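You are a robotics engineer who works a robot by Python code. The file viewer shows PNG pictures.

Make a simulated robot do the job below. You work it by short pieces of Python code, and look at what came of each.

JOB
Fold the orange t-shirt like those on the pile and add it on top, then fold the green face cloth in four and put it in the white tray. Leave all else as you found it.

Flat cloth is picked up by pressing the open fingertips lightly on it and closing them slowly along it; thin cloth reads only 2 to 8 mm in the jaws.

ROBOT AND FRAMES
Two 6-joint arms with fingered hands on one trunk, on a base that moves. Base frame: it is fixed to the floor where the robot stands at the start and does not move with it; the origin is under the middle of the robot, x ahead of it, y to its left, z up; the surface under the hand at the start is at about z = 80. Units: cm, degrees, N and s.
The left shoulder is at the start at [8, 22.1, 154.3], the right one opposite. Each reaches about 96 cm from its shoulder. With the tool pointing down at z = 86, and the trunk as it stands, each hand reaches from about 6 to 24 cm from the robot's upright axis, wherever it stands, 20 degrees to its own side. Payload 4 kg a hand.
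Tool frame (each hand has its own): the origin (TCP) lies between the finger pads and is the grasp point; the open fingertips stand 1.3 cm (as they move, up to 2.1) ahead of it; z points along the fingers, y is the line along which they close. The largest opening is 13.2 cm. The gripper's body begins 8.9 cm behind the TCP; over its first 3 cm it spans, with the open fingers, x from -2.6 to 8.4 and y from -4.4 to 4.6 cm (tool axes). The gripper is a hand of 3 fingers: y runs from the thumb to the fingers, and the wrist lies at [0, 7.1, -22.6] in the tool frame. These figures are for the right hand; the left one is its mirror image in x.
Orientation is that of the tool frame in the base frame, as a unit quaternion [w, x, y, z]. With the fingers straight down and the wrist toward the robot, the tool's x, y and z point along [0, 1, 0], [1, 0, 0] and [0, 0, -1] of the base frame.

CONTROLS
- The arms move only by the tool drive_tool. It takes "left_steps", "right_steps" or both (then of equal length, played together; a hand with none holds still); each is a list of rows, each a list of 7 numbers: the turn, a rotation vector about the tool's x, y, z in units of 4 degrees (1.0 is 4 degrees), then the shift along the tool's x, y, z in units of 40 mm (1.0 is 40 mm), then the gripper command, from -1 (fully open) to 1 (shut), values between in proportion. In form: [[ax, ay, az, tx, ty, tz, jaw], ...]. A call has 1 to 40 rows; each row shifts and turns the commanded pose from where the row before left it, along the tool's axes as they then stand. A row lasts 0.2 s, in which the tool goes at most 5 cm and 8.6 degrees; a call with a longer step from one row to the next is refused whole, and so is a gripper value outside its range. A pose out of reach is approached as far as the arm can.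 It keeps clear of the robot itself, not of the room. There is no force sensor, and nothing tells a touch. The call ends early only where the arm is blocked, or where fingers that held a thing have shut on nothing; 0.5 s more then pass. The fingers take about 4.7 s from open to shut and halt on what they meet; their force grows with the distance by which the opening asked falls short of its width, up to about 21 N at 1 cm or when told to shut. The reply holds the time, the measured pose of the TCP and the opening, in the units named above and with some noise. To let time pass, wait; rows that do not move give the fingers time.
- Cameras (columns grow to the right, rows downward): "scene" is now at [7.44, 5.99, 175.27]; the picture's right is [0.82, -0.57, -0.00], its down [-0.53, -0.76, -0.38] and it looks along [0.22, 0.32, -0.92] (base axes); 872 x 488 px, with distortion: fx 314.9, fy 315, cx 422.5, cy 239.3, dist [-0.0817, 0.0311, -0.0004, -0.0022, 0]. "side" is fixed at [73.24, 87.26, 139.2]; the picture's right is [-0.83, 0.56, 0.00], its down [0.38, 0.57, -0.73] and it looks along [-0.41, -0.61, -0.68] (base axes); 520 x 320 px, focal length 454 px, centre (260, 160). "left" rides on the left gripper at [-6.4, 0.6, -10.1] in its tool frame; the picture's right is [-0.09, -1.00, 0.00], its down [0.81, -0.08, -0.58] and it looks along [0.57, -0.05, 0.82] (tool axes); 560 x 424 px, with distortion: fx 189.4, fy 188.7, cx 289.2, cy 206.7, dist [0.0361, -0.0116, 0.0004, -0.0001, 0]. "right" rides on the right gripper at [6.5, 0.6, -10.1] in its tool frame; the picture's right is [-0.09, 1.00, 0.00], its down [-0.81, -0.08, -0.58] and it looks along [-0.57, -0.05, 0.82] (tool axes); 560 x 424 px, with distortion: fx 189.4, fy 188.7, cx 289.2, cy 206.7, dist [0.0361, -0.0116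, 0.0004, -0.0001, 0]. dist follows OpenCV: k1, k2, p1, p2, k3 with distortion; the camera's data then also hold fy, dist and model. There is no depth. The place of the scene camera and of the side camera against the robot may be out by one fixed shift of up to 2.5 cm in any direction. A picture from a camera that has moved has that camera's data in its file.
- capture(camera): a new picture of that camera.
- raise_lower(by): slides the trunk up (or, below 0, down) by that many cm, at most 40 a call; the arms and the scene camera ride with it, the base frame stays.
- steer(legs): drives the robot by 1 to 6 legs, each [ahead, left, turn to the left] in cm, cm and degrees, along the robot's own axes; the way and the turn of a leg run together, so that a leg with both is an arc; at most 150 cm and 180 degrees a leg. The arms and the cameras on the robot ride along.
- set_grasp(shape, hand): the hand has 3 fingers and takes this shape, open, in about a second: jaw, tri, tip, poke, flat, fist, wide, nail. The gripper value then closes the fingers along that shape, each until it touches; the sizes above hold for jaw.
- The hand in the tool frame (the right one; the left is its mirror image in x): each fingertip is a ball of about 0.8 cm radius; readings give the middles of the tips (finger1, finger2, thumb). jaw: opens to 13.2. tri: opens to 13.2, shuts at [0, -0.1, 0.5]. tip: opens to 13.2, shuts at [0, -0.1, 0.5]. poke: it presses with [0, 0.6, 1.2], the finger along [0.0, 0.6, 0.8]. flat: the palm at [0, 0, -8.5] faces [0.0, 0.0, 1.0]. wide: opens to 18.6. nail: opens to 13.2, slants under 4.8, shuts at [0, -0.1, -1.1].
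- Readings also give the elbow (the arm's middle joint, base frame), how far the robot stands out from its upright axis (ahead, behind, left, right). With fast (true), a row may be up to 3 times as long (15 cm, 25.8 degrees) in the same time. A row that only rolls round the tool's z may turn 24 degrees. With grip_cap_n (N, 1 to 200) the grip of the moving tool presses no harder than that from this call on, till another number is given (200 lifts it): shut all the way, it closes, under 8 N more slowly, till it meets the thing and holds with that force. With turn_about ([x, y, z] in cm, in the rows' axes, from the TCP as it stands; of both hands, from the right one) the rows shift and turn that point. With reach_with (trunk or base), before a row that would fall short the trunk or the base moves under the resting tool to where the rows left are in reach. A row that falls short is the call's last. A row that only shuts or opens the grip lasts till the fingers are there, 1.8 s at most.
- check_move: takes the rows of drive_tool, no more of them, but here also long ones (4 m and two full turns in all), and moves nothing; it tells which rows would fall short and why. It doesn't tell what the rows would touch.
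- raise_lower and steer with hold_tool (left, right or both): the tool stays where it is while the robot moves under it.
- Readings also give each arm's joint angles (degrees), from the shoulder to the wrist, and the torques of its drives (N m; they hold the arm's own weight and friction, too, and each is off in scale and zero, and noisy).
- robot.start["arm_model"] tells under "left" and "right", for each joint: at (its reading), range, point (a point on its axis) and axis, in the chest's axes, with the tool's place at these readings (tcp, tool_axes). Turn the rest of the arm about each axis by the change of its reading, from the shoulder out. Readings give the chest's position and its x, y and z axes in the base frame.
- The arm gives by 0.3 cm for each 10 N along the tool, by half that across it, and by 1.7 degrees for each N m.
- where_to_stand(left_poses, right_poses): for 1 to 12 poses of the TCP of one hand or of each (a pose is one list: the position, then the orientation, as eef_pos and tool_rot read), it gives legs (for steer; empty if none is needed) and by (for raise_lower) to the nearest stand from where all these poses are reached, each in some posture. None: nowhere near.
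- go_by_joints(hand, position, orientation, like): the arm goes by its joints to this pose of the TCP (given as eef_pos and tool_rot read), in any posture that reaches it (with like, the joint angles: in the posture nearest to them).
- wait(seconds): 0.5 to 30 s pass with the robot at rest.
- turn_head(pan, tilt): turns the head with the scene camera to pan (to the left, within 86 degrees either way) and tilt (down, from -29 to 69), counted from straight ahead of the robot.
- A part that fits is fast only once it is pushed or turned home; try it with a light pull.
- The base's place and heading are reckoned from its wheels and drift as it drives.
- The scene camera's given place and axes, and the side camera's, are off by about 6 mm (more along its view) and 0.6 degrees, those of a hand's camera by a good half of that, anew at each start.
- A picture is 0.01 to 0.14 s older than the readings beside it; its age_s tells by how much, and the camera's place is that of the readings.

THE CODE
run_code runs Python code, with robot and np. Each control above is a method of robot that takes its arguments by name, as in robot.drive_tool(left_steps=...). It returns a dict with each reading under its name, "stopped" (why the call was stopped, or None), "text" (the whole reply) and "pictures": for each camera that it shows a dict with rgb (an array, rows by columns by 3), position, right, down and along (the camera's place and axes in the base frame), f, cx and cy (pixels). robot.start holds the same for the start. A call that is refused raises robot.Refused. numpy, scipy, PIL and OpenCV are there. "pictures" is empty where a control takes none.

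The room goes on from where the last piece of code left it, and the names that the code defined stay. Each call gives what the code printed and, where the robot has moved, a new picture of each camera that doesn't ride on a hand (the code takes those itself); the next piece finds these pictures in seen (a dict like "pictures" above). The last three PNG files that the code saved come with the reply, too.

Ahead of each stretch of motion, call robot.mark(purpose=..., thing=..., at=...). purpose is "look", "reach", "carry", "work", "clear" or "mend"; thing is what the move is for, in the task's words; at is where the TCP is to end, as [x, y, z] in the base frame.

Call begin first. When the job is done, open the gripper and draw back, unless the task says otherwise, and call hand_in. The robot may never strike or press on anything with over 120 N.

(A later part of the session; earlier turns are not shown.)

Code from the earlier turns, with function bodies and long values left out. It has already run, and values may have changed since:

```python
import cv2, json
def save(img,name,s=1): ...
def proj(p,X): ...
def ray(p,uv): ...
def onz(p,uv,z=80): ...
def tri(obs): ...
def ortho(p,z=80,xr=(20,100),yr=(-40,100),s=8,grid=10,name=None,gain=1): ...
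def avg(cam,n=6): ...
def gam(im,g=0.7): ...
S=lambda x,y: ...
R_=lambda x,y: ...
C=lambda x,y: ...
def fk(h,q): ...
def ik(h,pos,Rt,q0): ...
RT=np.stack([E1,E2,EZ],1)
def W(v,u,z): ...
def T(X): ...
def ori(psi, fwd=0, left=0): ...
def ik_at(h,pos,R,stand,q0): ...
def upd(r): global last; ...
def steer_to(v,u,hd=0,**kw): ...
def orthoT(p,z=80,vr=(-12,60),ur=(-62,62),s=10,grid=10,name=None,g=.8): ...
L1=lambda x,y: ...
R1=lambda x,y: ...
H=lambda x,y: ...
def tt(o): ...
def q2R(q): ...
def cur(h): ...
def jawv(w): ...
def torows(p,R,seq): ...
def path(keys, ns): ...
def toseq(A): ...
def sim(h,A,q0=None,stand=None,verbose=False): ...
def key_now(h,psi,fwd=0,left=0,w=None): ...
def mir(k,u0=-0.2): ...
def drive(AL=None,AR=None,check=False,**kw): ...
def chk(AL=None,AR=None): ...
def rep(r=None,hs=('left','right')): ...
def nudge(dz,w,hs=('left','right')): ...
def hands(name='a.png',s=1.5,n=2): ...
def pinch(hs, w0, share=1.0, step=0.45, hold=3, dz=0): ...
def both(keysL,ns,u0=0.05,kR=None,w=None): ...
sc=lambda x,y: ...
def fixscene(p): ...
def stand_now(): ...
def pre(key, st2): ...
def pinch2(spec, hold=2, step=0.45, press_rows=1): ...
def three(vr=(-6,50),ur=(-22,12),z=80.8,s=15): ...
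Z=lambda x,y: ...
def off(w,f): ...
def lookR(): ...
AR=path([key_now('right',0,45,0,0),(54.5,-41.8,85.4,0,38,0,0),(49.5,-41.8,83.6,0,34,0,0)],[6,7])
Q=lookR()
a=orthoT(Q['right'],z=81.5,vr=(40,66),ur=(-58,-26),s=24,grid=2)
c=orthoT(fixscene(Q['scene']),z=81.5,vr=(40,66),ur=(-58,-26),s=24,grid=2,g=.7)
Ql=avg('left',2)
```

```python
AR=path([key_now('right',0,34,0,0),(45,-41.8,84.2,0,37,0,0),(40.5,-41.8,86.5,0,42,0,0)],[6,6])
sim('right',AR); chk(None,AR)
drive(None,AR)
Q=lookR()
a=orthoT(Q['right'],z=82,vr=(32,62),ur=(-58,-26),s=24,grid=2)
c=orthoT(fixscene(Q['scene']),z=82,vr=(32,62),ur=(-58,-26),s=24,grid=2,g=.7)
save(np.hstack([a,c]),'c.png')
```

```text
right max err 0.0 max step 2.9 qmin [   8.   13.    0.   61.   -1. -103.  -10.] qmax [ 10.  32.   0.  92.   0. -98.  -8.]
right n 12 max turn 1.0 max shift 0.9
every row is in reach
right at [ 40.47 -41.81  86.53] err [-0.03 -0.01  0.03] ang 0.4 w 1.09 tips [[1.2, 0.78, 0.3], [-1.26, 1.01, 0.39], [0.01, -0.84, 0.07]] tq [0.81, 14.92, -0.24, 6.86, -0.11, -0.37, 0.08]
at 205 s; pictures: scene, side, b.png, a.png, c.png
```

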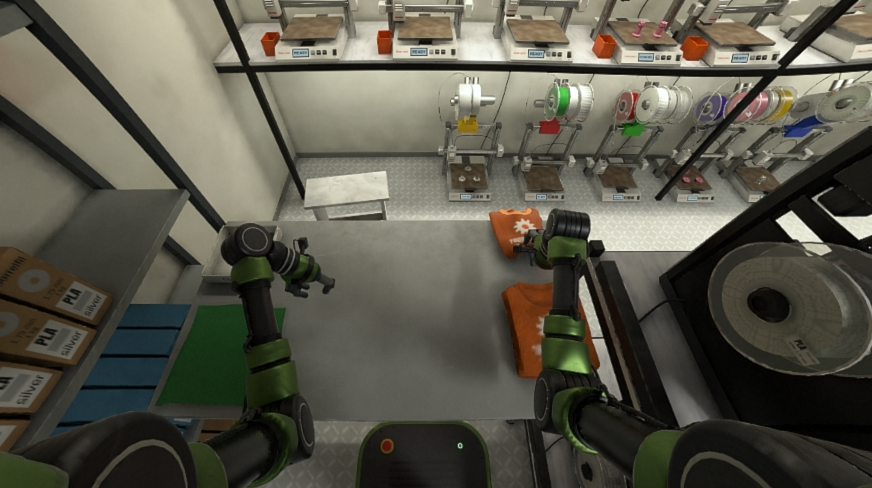

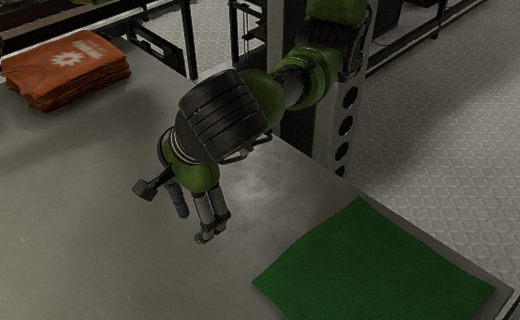

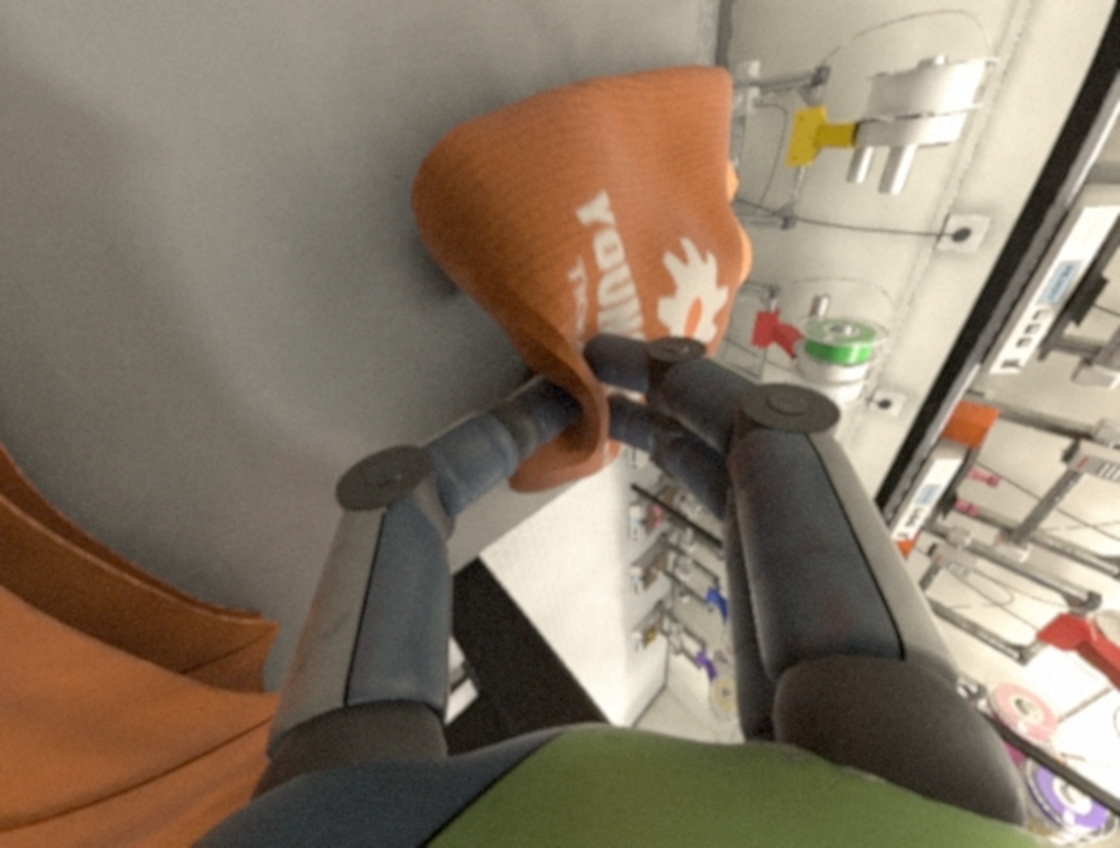

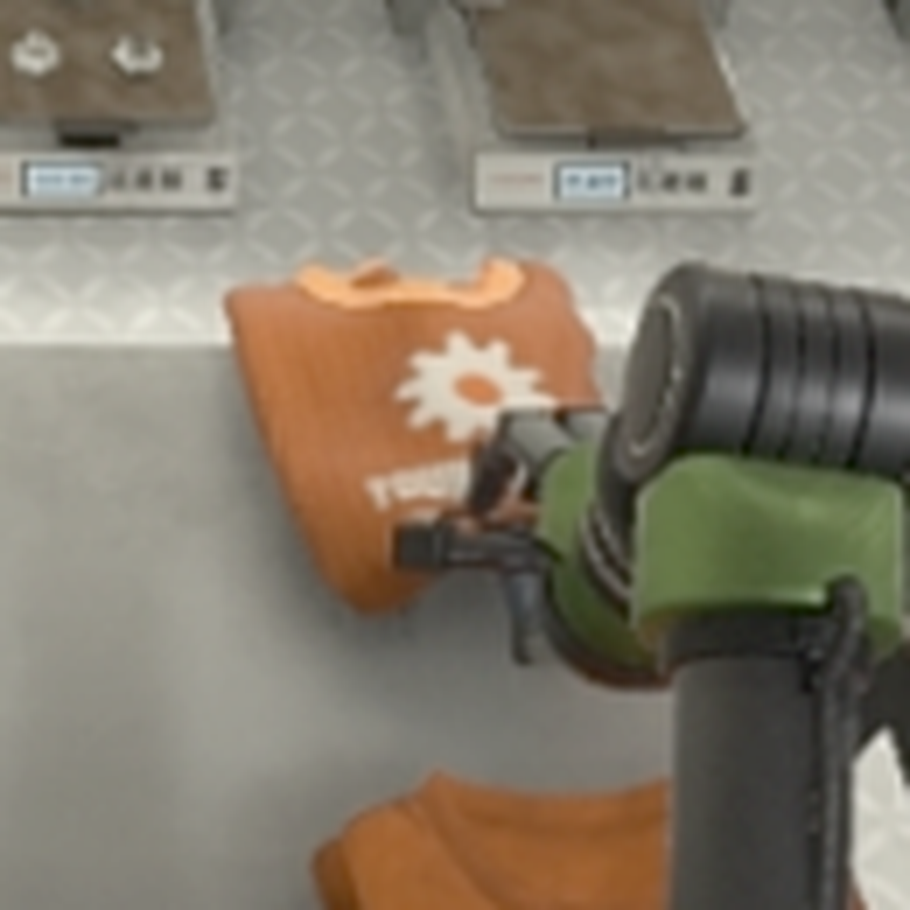

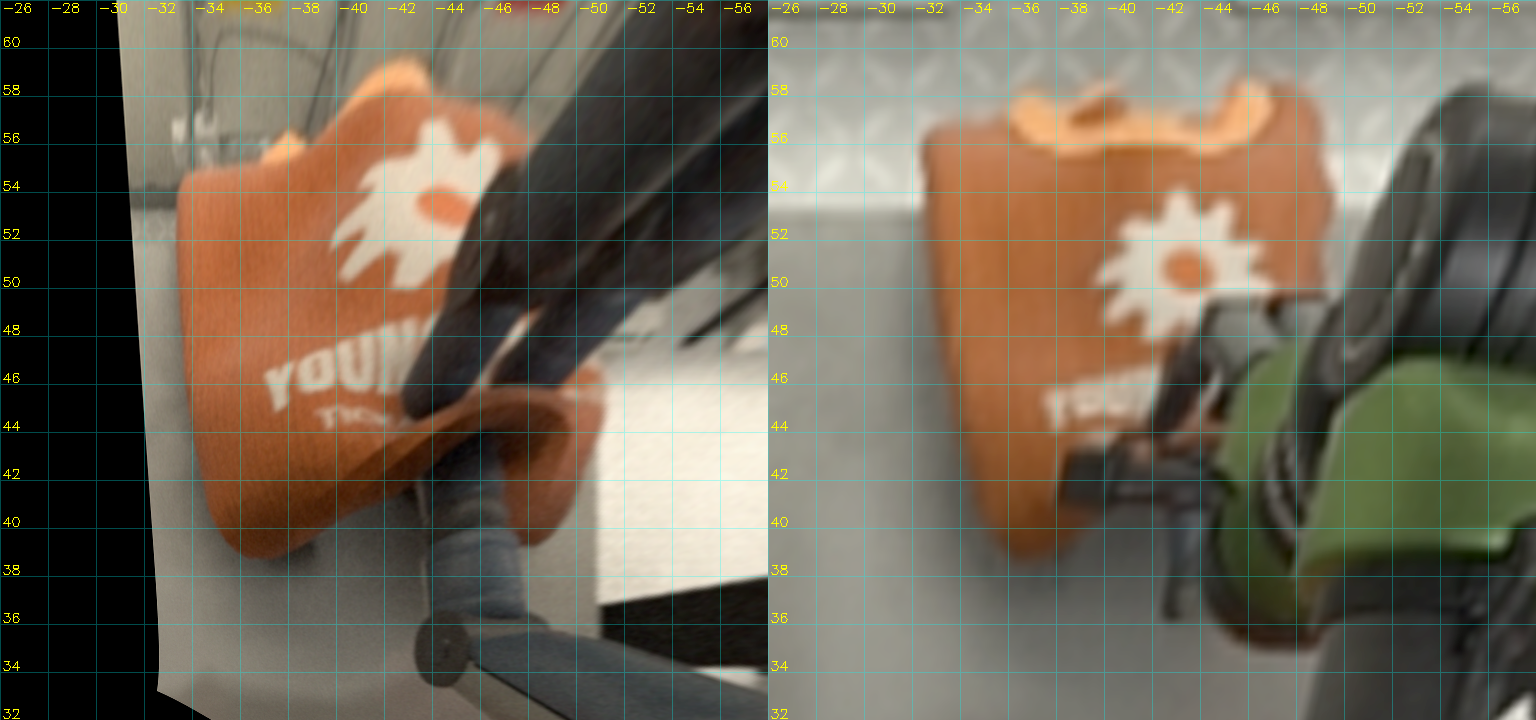

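```python
uv0=proj(Q['scene'],cur('right')[0]).astype(int); Zs=lambda x,y:[uv0[0]-70+x/7-.43,max(uv0[1]-70,0)+y/7-.43]
Qs=fixscene(Q['scene'])
print('gear',tt([(Qs,Zs(478,388)),(Q['right'],H(700,315))]))
print('Y',tt([(Qs,Zs(368,490)),(Q['right'],H(590,200))]))
print('corner',tt([(Qs,Zs(370,612)),(Q['right'],H(415,190))]))
print('edge',tt([(Qs,Zs(228,298)),(Q['right'],H(728,70))]))
def look_ori(zdir,psi):
    z=np.array(zdir,float); z/=np.linalg.norm(z); a=np.degrees(np.arccos(-z[2])); hd=z[:2]/np.linalg.norm(z[:2]); return (psi,a*hd[0],a*hd[1])
for psi in (0,30,60,90):
    o_=look_ori((.6,-.7,-.35),psi); k=(26,-18,88,*o_,3.4)
    R=ori(*o_); cam=T(W(*k[:3])+R@np.array([-6.4,.6,-10.1])); al=(R@np.array([.57,-.05,.82]))@RT
    print(psi,'cam',cam,'along',al); sim('left',np.array([k]),verbose=True)
```

```text
gear (array([ 47.8 , -41.85,  85.91]), [0.14, 0.14])
Y (array([ 43.62, -36.89,  84.13]), [0.03, 0.03])
corner (array([ 38.35, -36.2 ,  83.04]), [0.28, 0.28])
edge (array([ 57.85, -33.19,  79.89]), [0.02, 0.02])
0 cam [ 18.25 -14.66  96.49] along [ 0.64 -0.24 -0.73]
[ 26.  -18.   88.    0.   45.  -52.5   3.4] [-17.  -7.   0. 102.  46. -81.  -3.] 0.0 elb [-15.  11. 101.] wr [ 17.   0. 100.]
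left max err 0.0 max step 90.7 qmin [-17.  -7.   0. 102.  46. -81.  -3.] qmax [-17.  -7.   0. 102.  46. -81.  -3.]
30 cam [ 20.89 -12.94  97.57] along [ 0.41 -0.39 -0.82]
[ 26.  -18.   88.   30.   45.  -52.5   3.4] [-14.  -6.   0.  97.  67. -79.  11.] 0.0 elb [-15.  11. 101.] wr [18.  2. 97.]
left max err 0.0 max step 77.2 qmin [-14.  -6.   0.  97.  67. -79.  11.] qmax [-14.  -6.   0.  97.  67. -79.  11.]
60 cam [ 23.25 -10.65  97.04] along [ 0.2  -0.6  -0.78]
[ 26.  -18.   88.   60.   45.  -52.5   3.4] [-13.  -7.   0.  92.  87. -73.  24.] 0.0 elb [-16.  11. 101.] wr [17.  3. 94.]
left max err 0.0 max step 64.5 qmin [-13.  -7.   0.  92.  87. -73.  24.] qmax [-13.  -7.   0.  92.  87. -73.  24.]
90 cam [24.7  -8.41 95.05] along [ 0.07 -0.8  -0.6 ]
[ 26.  -18.   88.   90.   45.  -52.5   3.4] [-15. -10.   0.  89. 108. -63.  34.] 0.0 elb [-17.  11. 101.] wr [15.  2. 91.]
left max err 0.0 max step 64.0 qmin [-15. -10.   0.  89. 108. -63.  34.] qmax [-15. -10.   0.  89. 108. -63.  34.]
at 205 s; pictures: none, as the robot has not moved
```

```python
robot.mark(purpose='look',thing='orange t-shirt',at=W(27,-19,88).tolist())
AL=path([key_now('left',90,3,0),(26,0,90,60,24,-26,3.4),(27,-19,88,30,45,-52.5,3.4)],[7,7])
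AR=path([key_now('right',0,42,0,0),(39.5,-41.8,89.5,0,45,0,0),(39,-41.8,92.5,0,48,0,0)],[7,7])
sim('left',AL);sim('right',AR); chk(AL,AR)
drive(AL,AR)
Q=lookR()
Ql=avg('left',4); save(gam(Ql['rgb'],.6),'c.png',2.4)
```

```text
left max err 0.33 max step 7.7 qmin [ -15.   -6.    0.   95.   47. -115.   12.] qmax [ 18.   6.   0. 109.  67. -78.  85.]
right max err 0.0 max step 1.1 qmin [  10.   10.    0.   93.    0. -107.  -10.] qmax [  11.   13.    0.  105.    1. -104.  -10.]
left n 14 max turn 6.4 max shift 2.9
right n 14 max turn 0.7 max shift 0.5
every row is in reach
left at [ 27.02 -18.96  88.06] err [0.02 0.04 0.06] ang 0.1 w 3.3 tips [[-1.12, 2.53, 0.64], [1.23, 2.5, 0.53], [0.04, -2.57, 0.41]] tq [0.4, 8.14, 0.77, 5.93, 0.95, 0.16, -0.2]
right at [ 38.98 -41.9   92.48] err [-0.02 -0.1  -0.02] ang 0.4 w 1.09 tips [[1.2, 0.78, 0.3], [-1.26, 1.01, 0.39], [0.01, -0.84, 0.07]] tq [0.97, 13.77, -0.36, 6.75, -0.02, -0.15, 0.07]
at 209 s; pictures: scene, side, b.png, a.png, c.png
```

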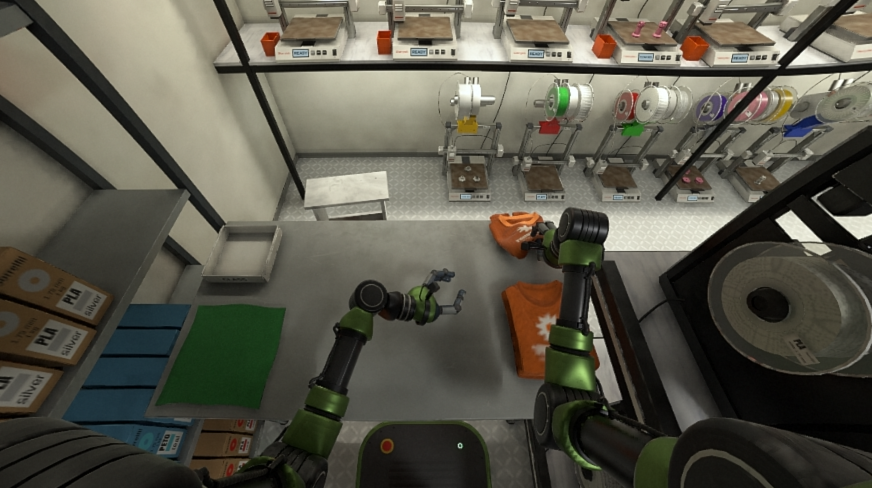

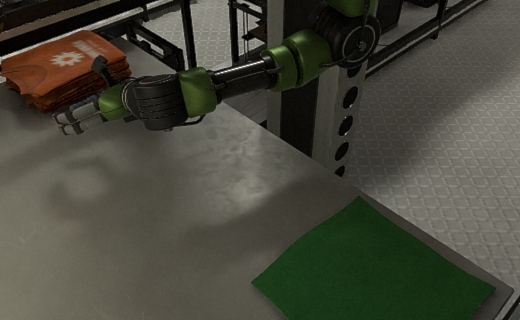

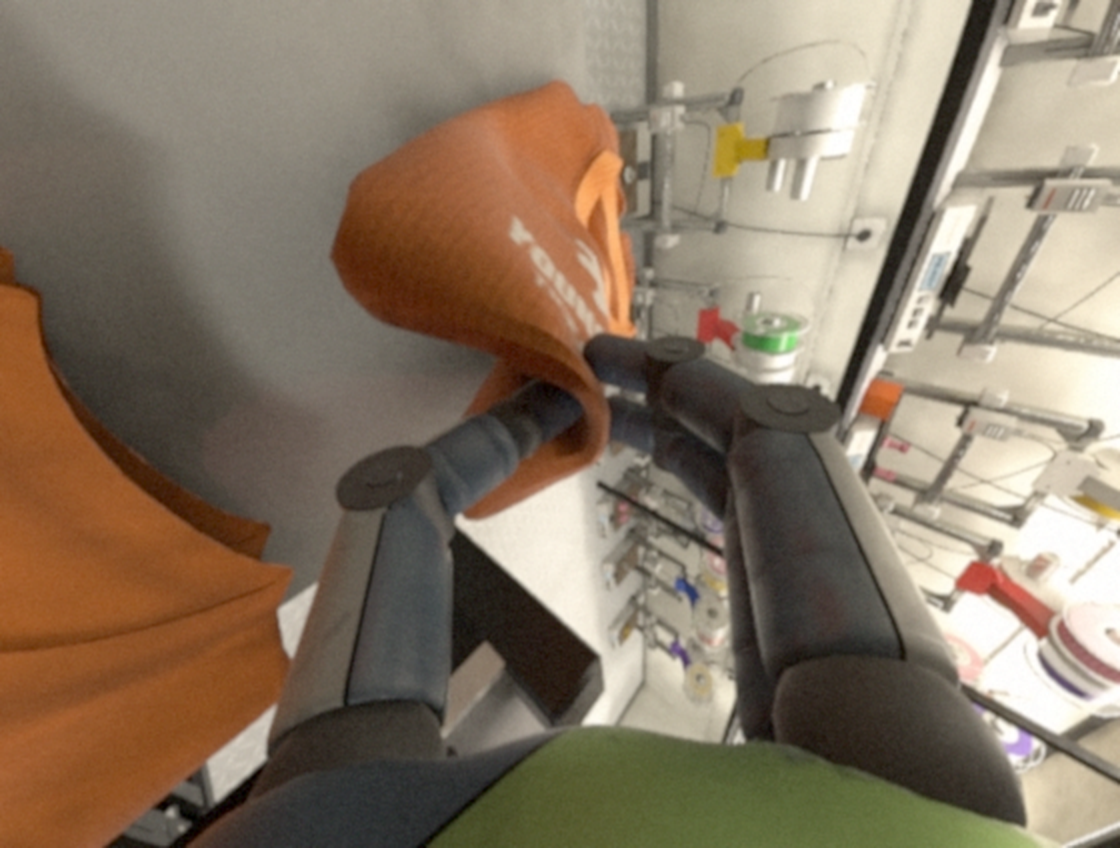

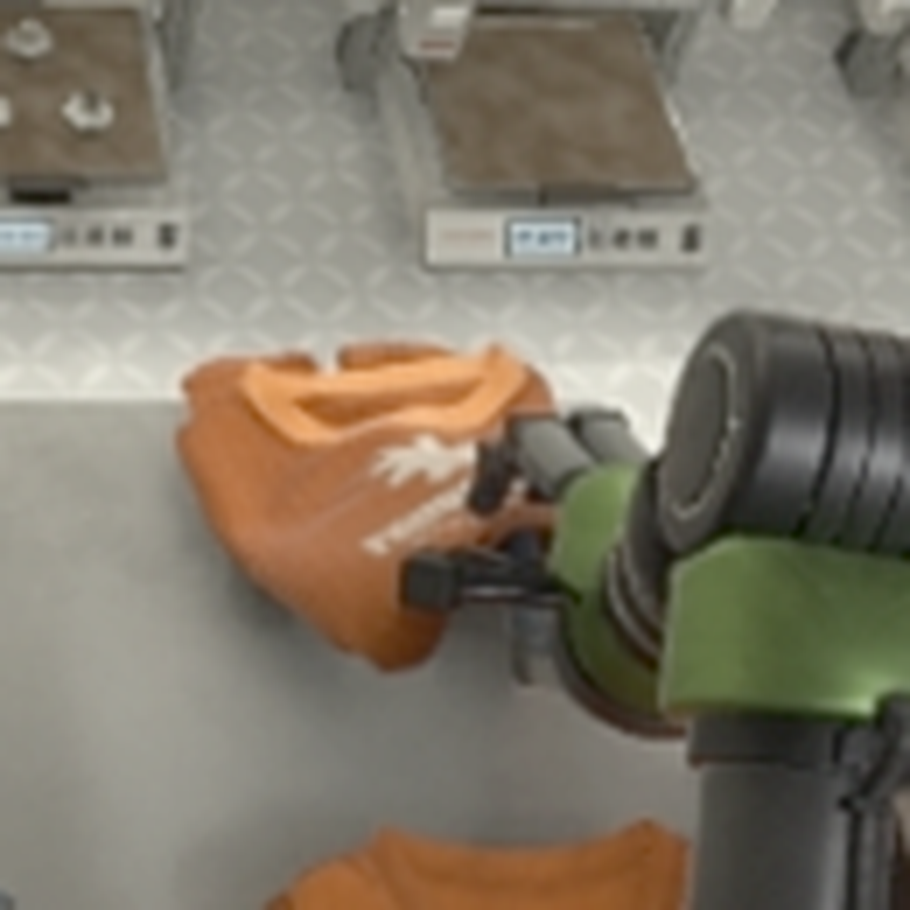

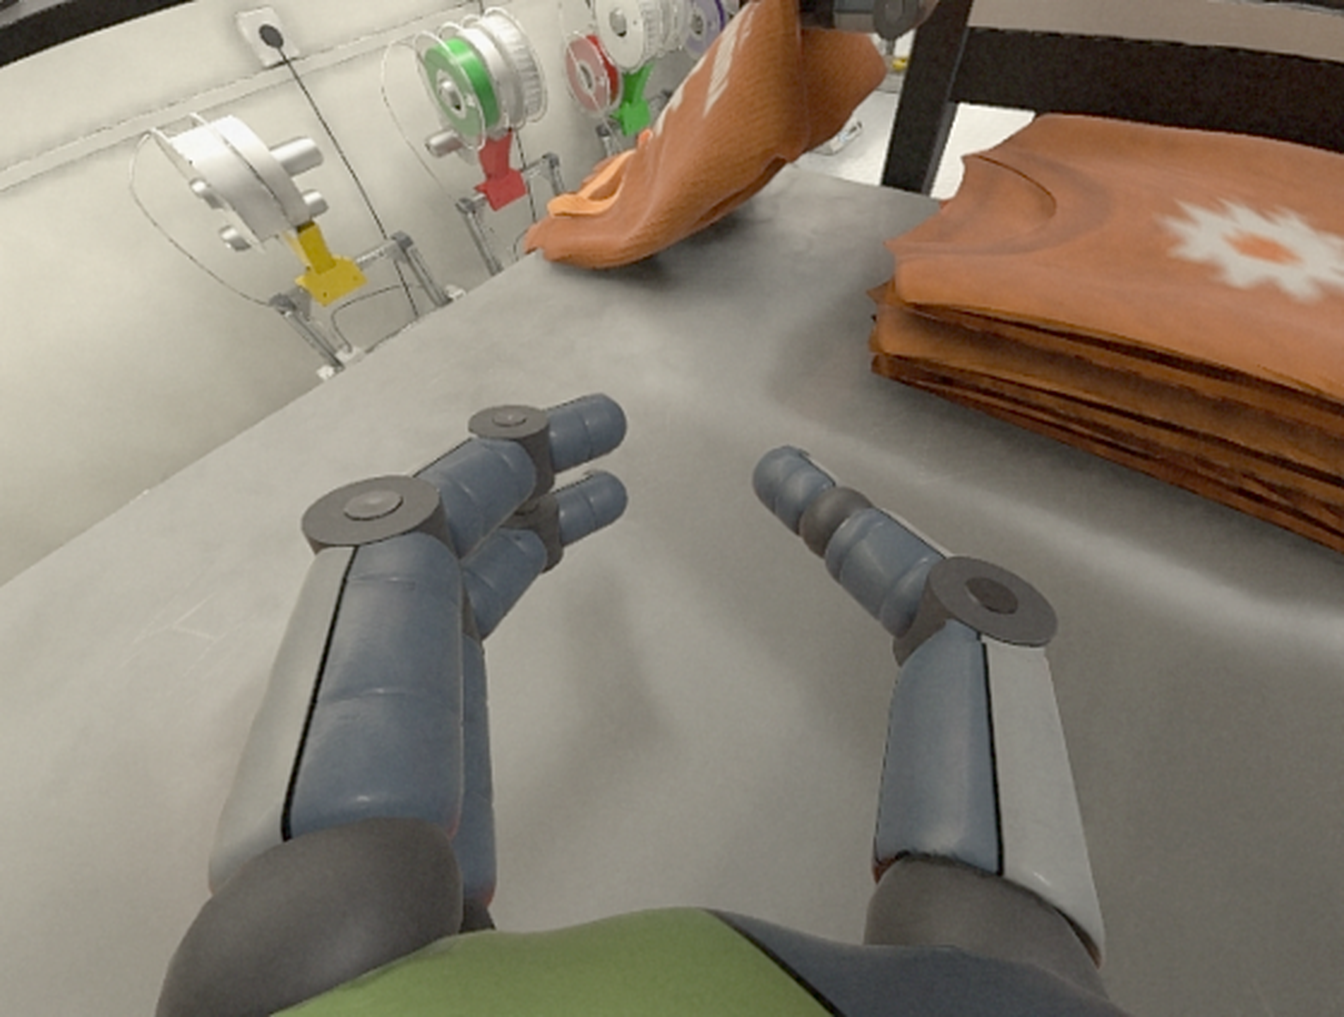

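```python
robot.mark(purpose='carry',thing='orange t-shirt',at=W(8.7,-43,88).tolist())
AR=path([key_now('right',0,48,0,0),(30,-42.2,92.5,0,54,0,0),(20,-42.7,92.3,0,56,0,0),(12,-43,92,0,56,0,0)],[8,8,8])
sim('right',AR); chk(None,AR)
drive(None,AR)
Q=lookR()
Ql=avg('left',3); Qd=avg('side',4)
save(np.hstack([cv2.resize(gam(Ql['rgb'][0:260,280:560],.6),None,fx=3,fy=3,interpolation=cv2.INTER_CUBIC),cv2.resize(gam(Qd['rgb'][0:130,0:150],.6),None,fx=6,fy=6,interpolation=cv2.INTER_CUBIC)]),'c.png')
```

```text
right max err 0.0 max step 2.3 qmin [  11.  -36.    0.  107.    2. -106.  -36.] qmax [ 37.   8.   0. 140.   9. -92. -11.]
right n 24 max turn 0.9 max shift 1.3
right hand would fall short: row 17, 18, 19, 20, 21, 22, 23, 24 (row 17: the arm would meet the robot's body; short by 1.1 cm and 0.0 degrees; no clear posture reaches the last pose from here; it does with the base 10.0 cm ahead and 0.0 to the left; it does with the tool turned by [15.0, -19.0, 18.0] degrees about the base axes; with reach_with the robot looks for a place from which the rows are in reach)
right at [ 20.19 -42.53  92.35] err [8.19 0.47 0.35] ang 0.4 w 1.06 tips [[1.2, 0.78, 0.3], [-1.26, 1.01, 0.39], [0.01, -0.84, 0.07]] tq [1.39, 2.63, -0.28, 6.91, -0.02, -0.23, 0.06]
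at 213 s; pictures: scene, side, b.png, a.png, c.png
```

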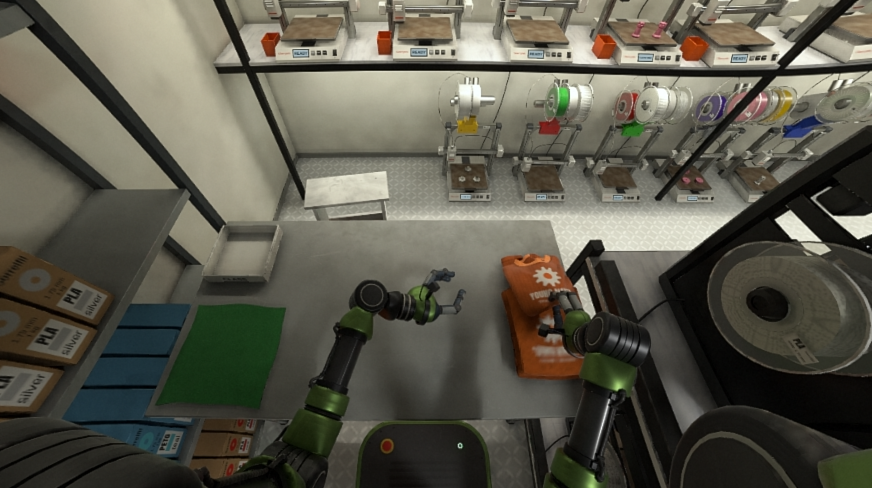

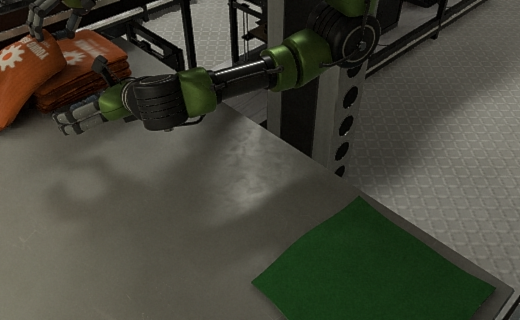

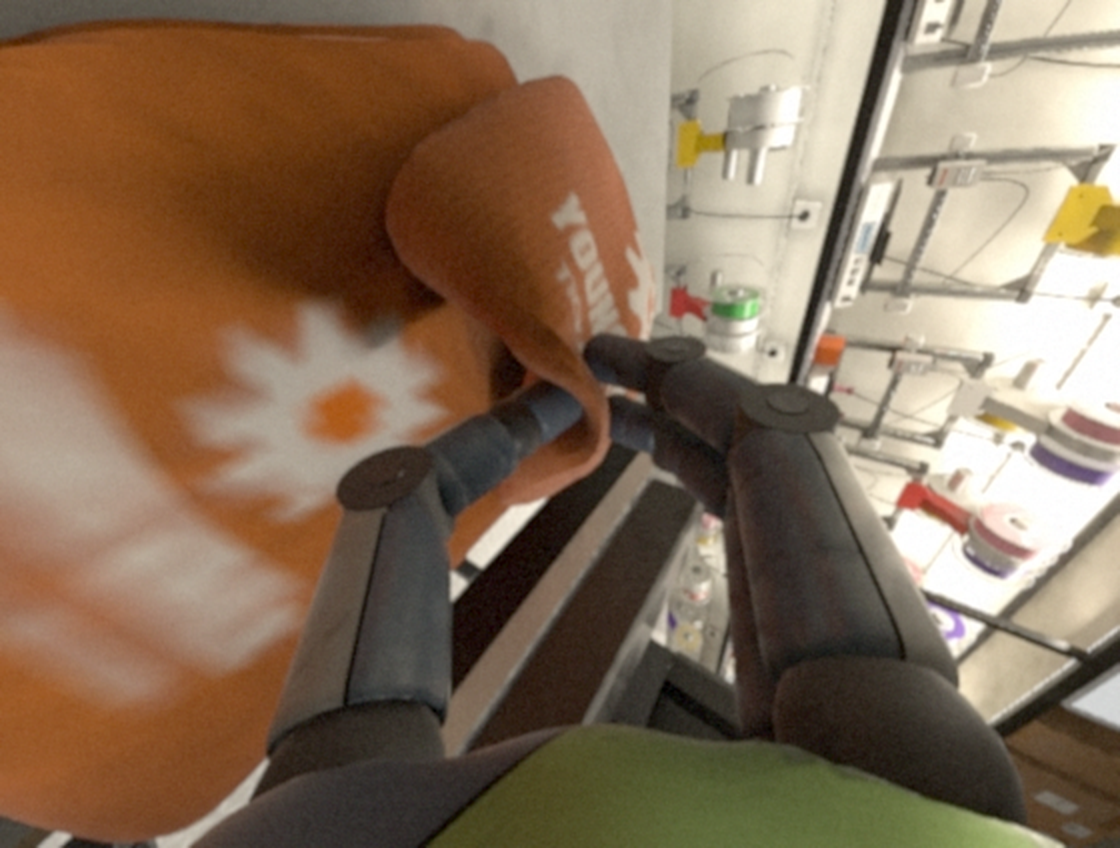

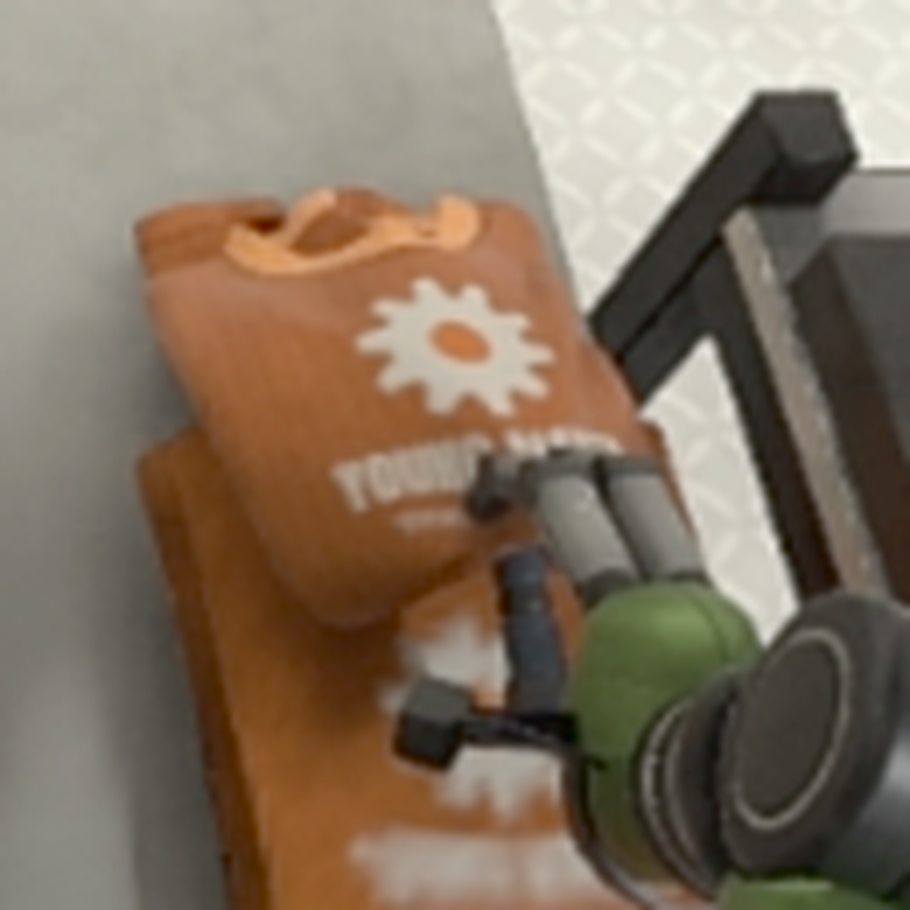

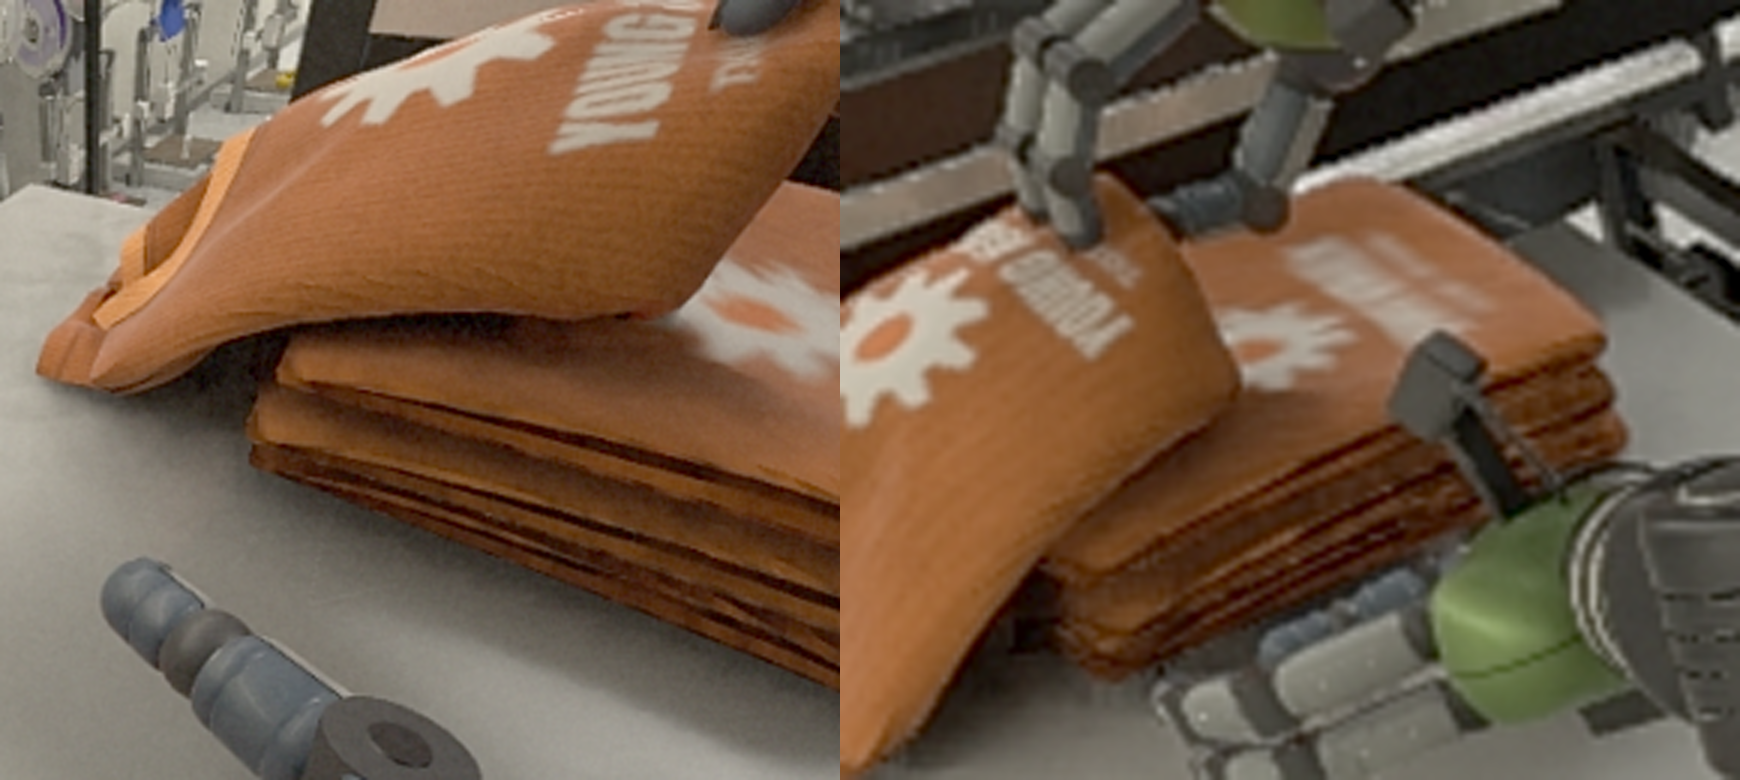

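```python
v0,u0,h0=stand_now()
steer_to(v0-11.3,u0-0.3,h0); rep(hs=('right',))
def lookP():
    Q={c:avg(c,3) for c in ['scene','right','left','side']}
    save(gam(Q['right']['rgb'],.7),'b.png',2)
    save(np.hstack([cv2.resize(gam(Q['left']['rgb'][0:260,280:560],.6),None,fx=3,fy=3,interpolation=cv2.INTER_CUBIC),cv2.resize(gam(Q['side']['rgb'][0:130,0:150],.6),None,fx=6,fy=6,interpolation=cv2.INTER_CUBIC)]),'c.png')
    save(np.hstack([orthoT(fixscene(Q['scene']),z=87,vr=(-2,38),ur=(-58,-28),s=20,grid=2,g=.7),orthoT(Q['side'],z=87,vr=(-2,38),ur=(-58,-28),s=20,grid=2,g=.6)]),'a.png')
    return Q
Q=lookP()
```

```text
stand [-34.3  -11.83   0.  ] 0.10000000000000142
r [  9.05 -42.71  92.33] w 1.06 tipz [0.3  0.39 0.07] tipy [ 0.78  1.01 -0.84] tq [ 0.74  3.65 -0.38  6.92  0.06 -0.11  0.1 ]
at 215 s; pictures: scene, side, b.png, c.png, a.png
```

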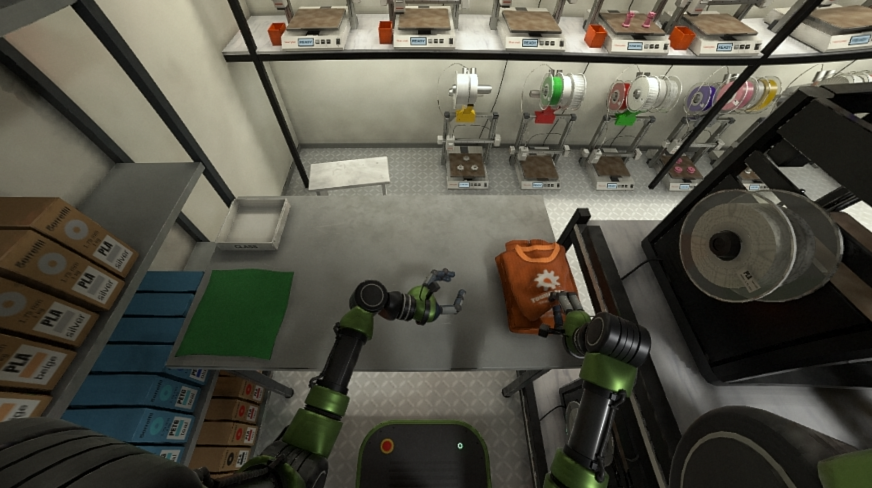

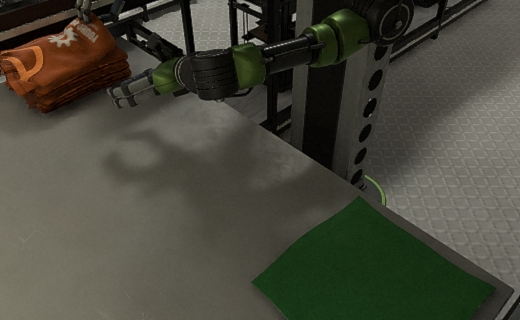

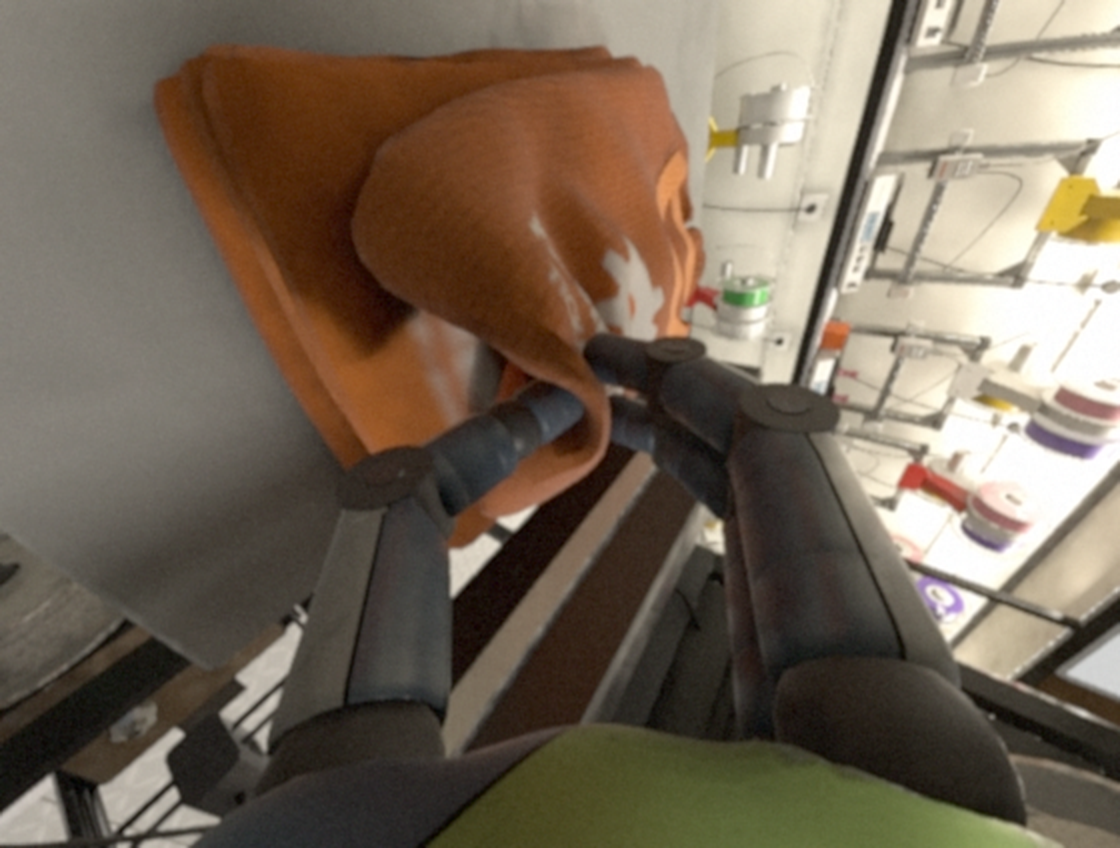

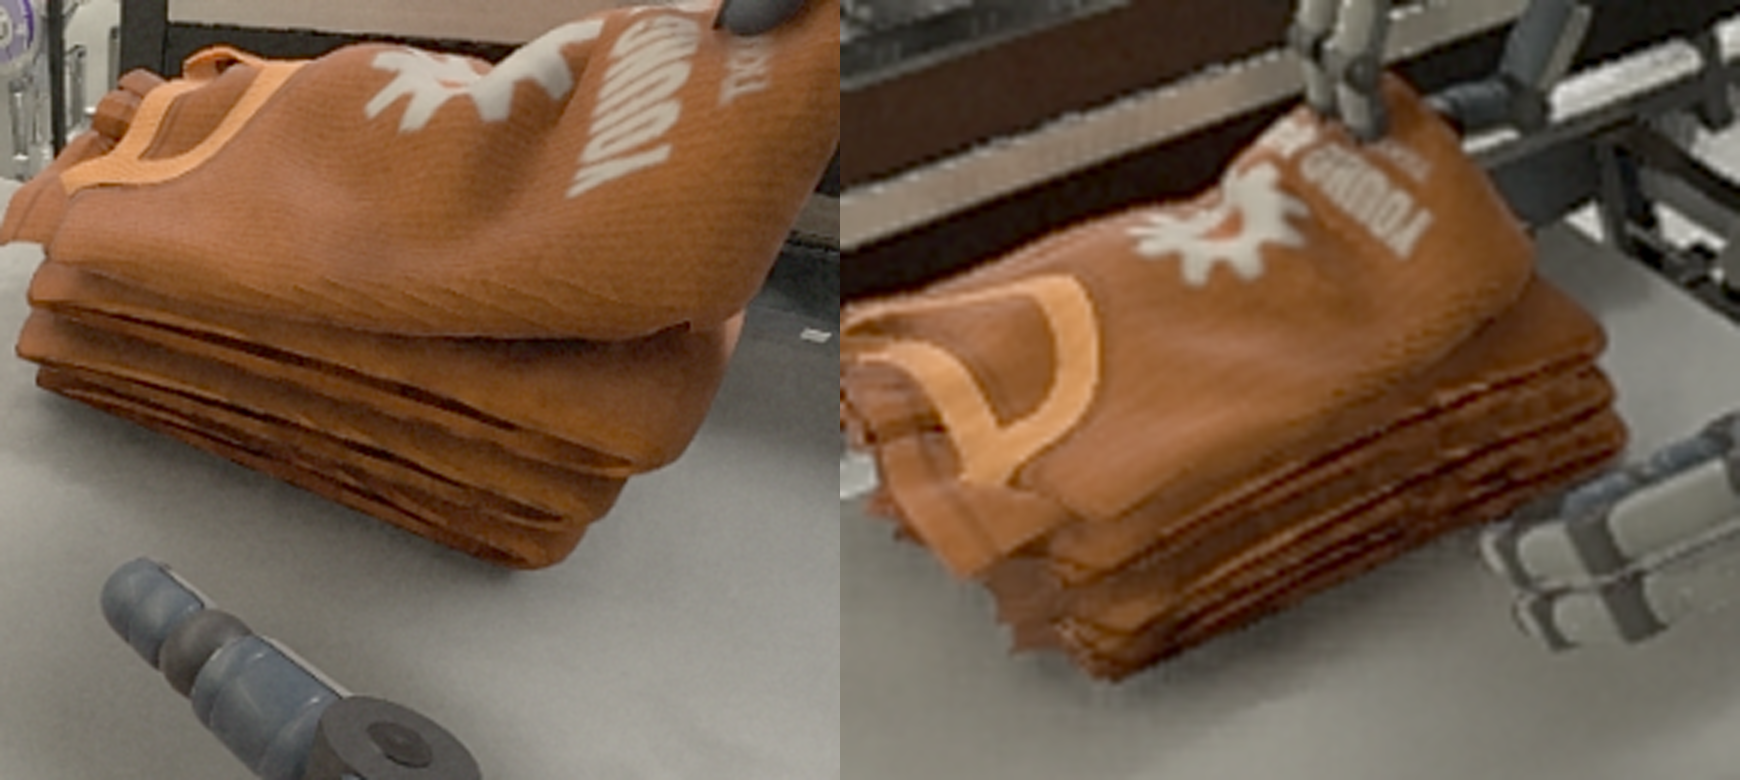

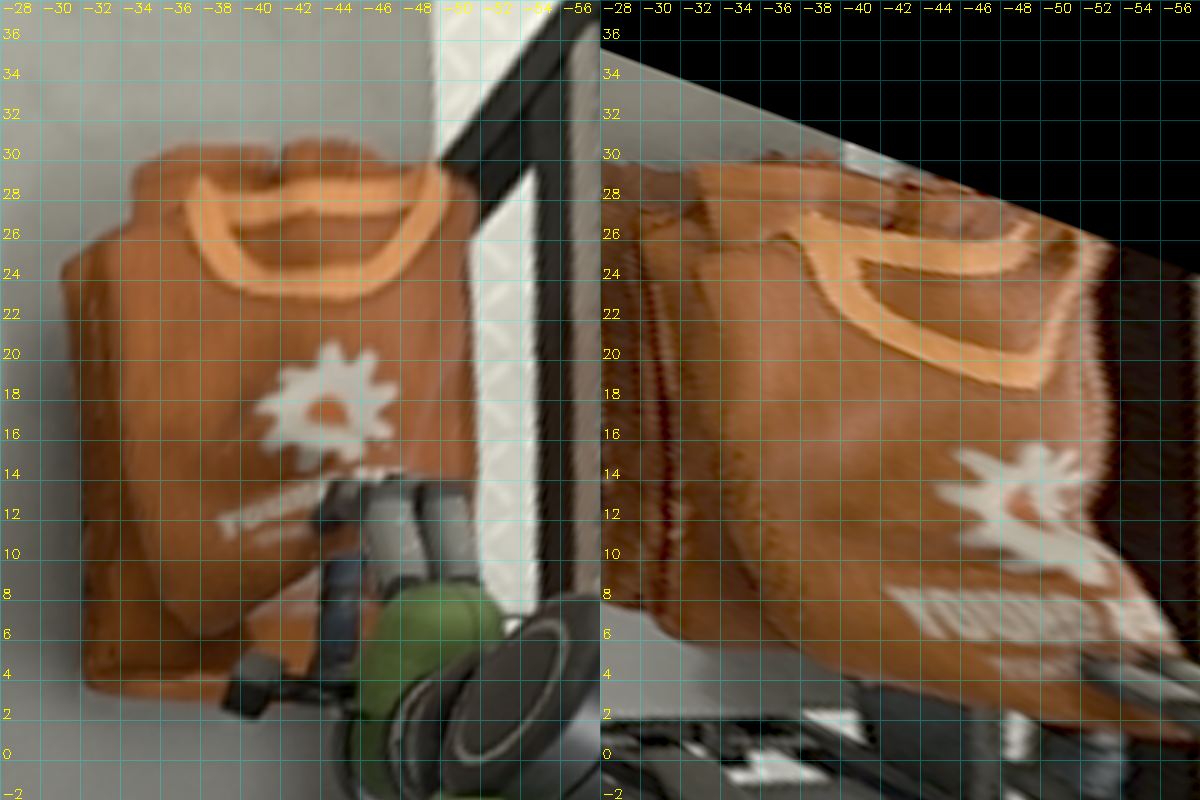

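```python
AR=path([key_now('right',0,56,0,0),(6.4,-42.9,91.6,0,46,0,0),(6.2,-43,88.3,0,40,0,0)],[7,8])
sim('right',AR); chk(None,AR)
```

```text
right max err 0.0 max step 2.2 qmin [  21.  -23.    0.  129.   -0. -111.  -22.] qmax [ 23. -19.   0. 135.   6. -98. -21.]
right n 15 max turn 1.6 max shift 0.6
every row is in reach
at 215 s; pictures: scene, side
```

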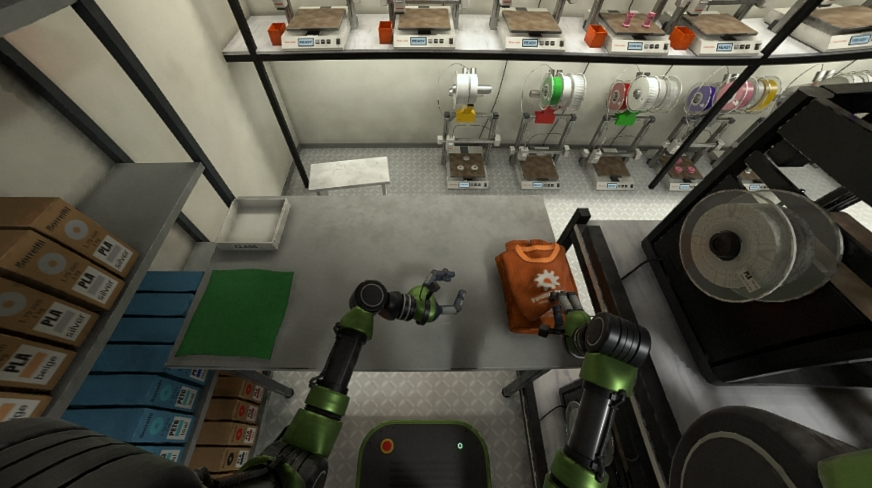

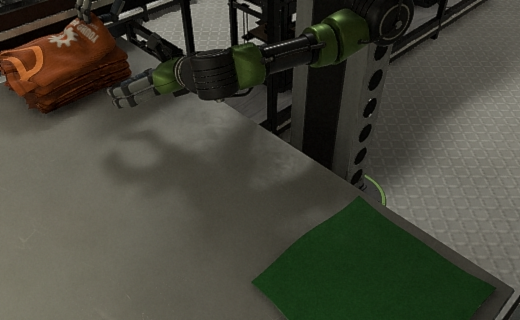

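```python
drive(None,AR)
Q=lookP()
```

```text
right at [  6.1  -42.97  88.37] err [-0.1   0.03  0.07] ang 0.4 w 1.06 tips [[1.2, 0.78, 0.3], [-1.26, 1.01, 0.39], [0.01, -0.84, 0.07]] tq [1.5, 3.37, -0.2, 5.27, -0.1, -0.54, 0.04]
at 219 s; pictures: scene, side, b.png, c.png, a.png
```

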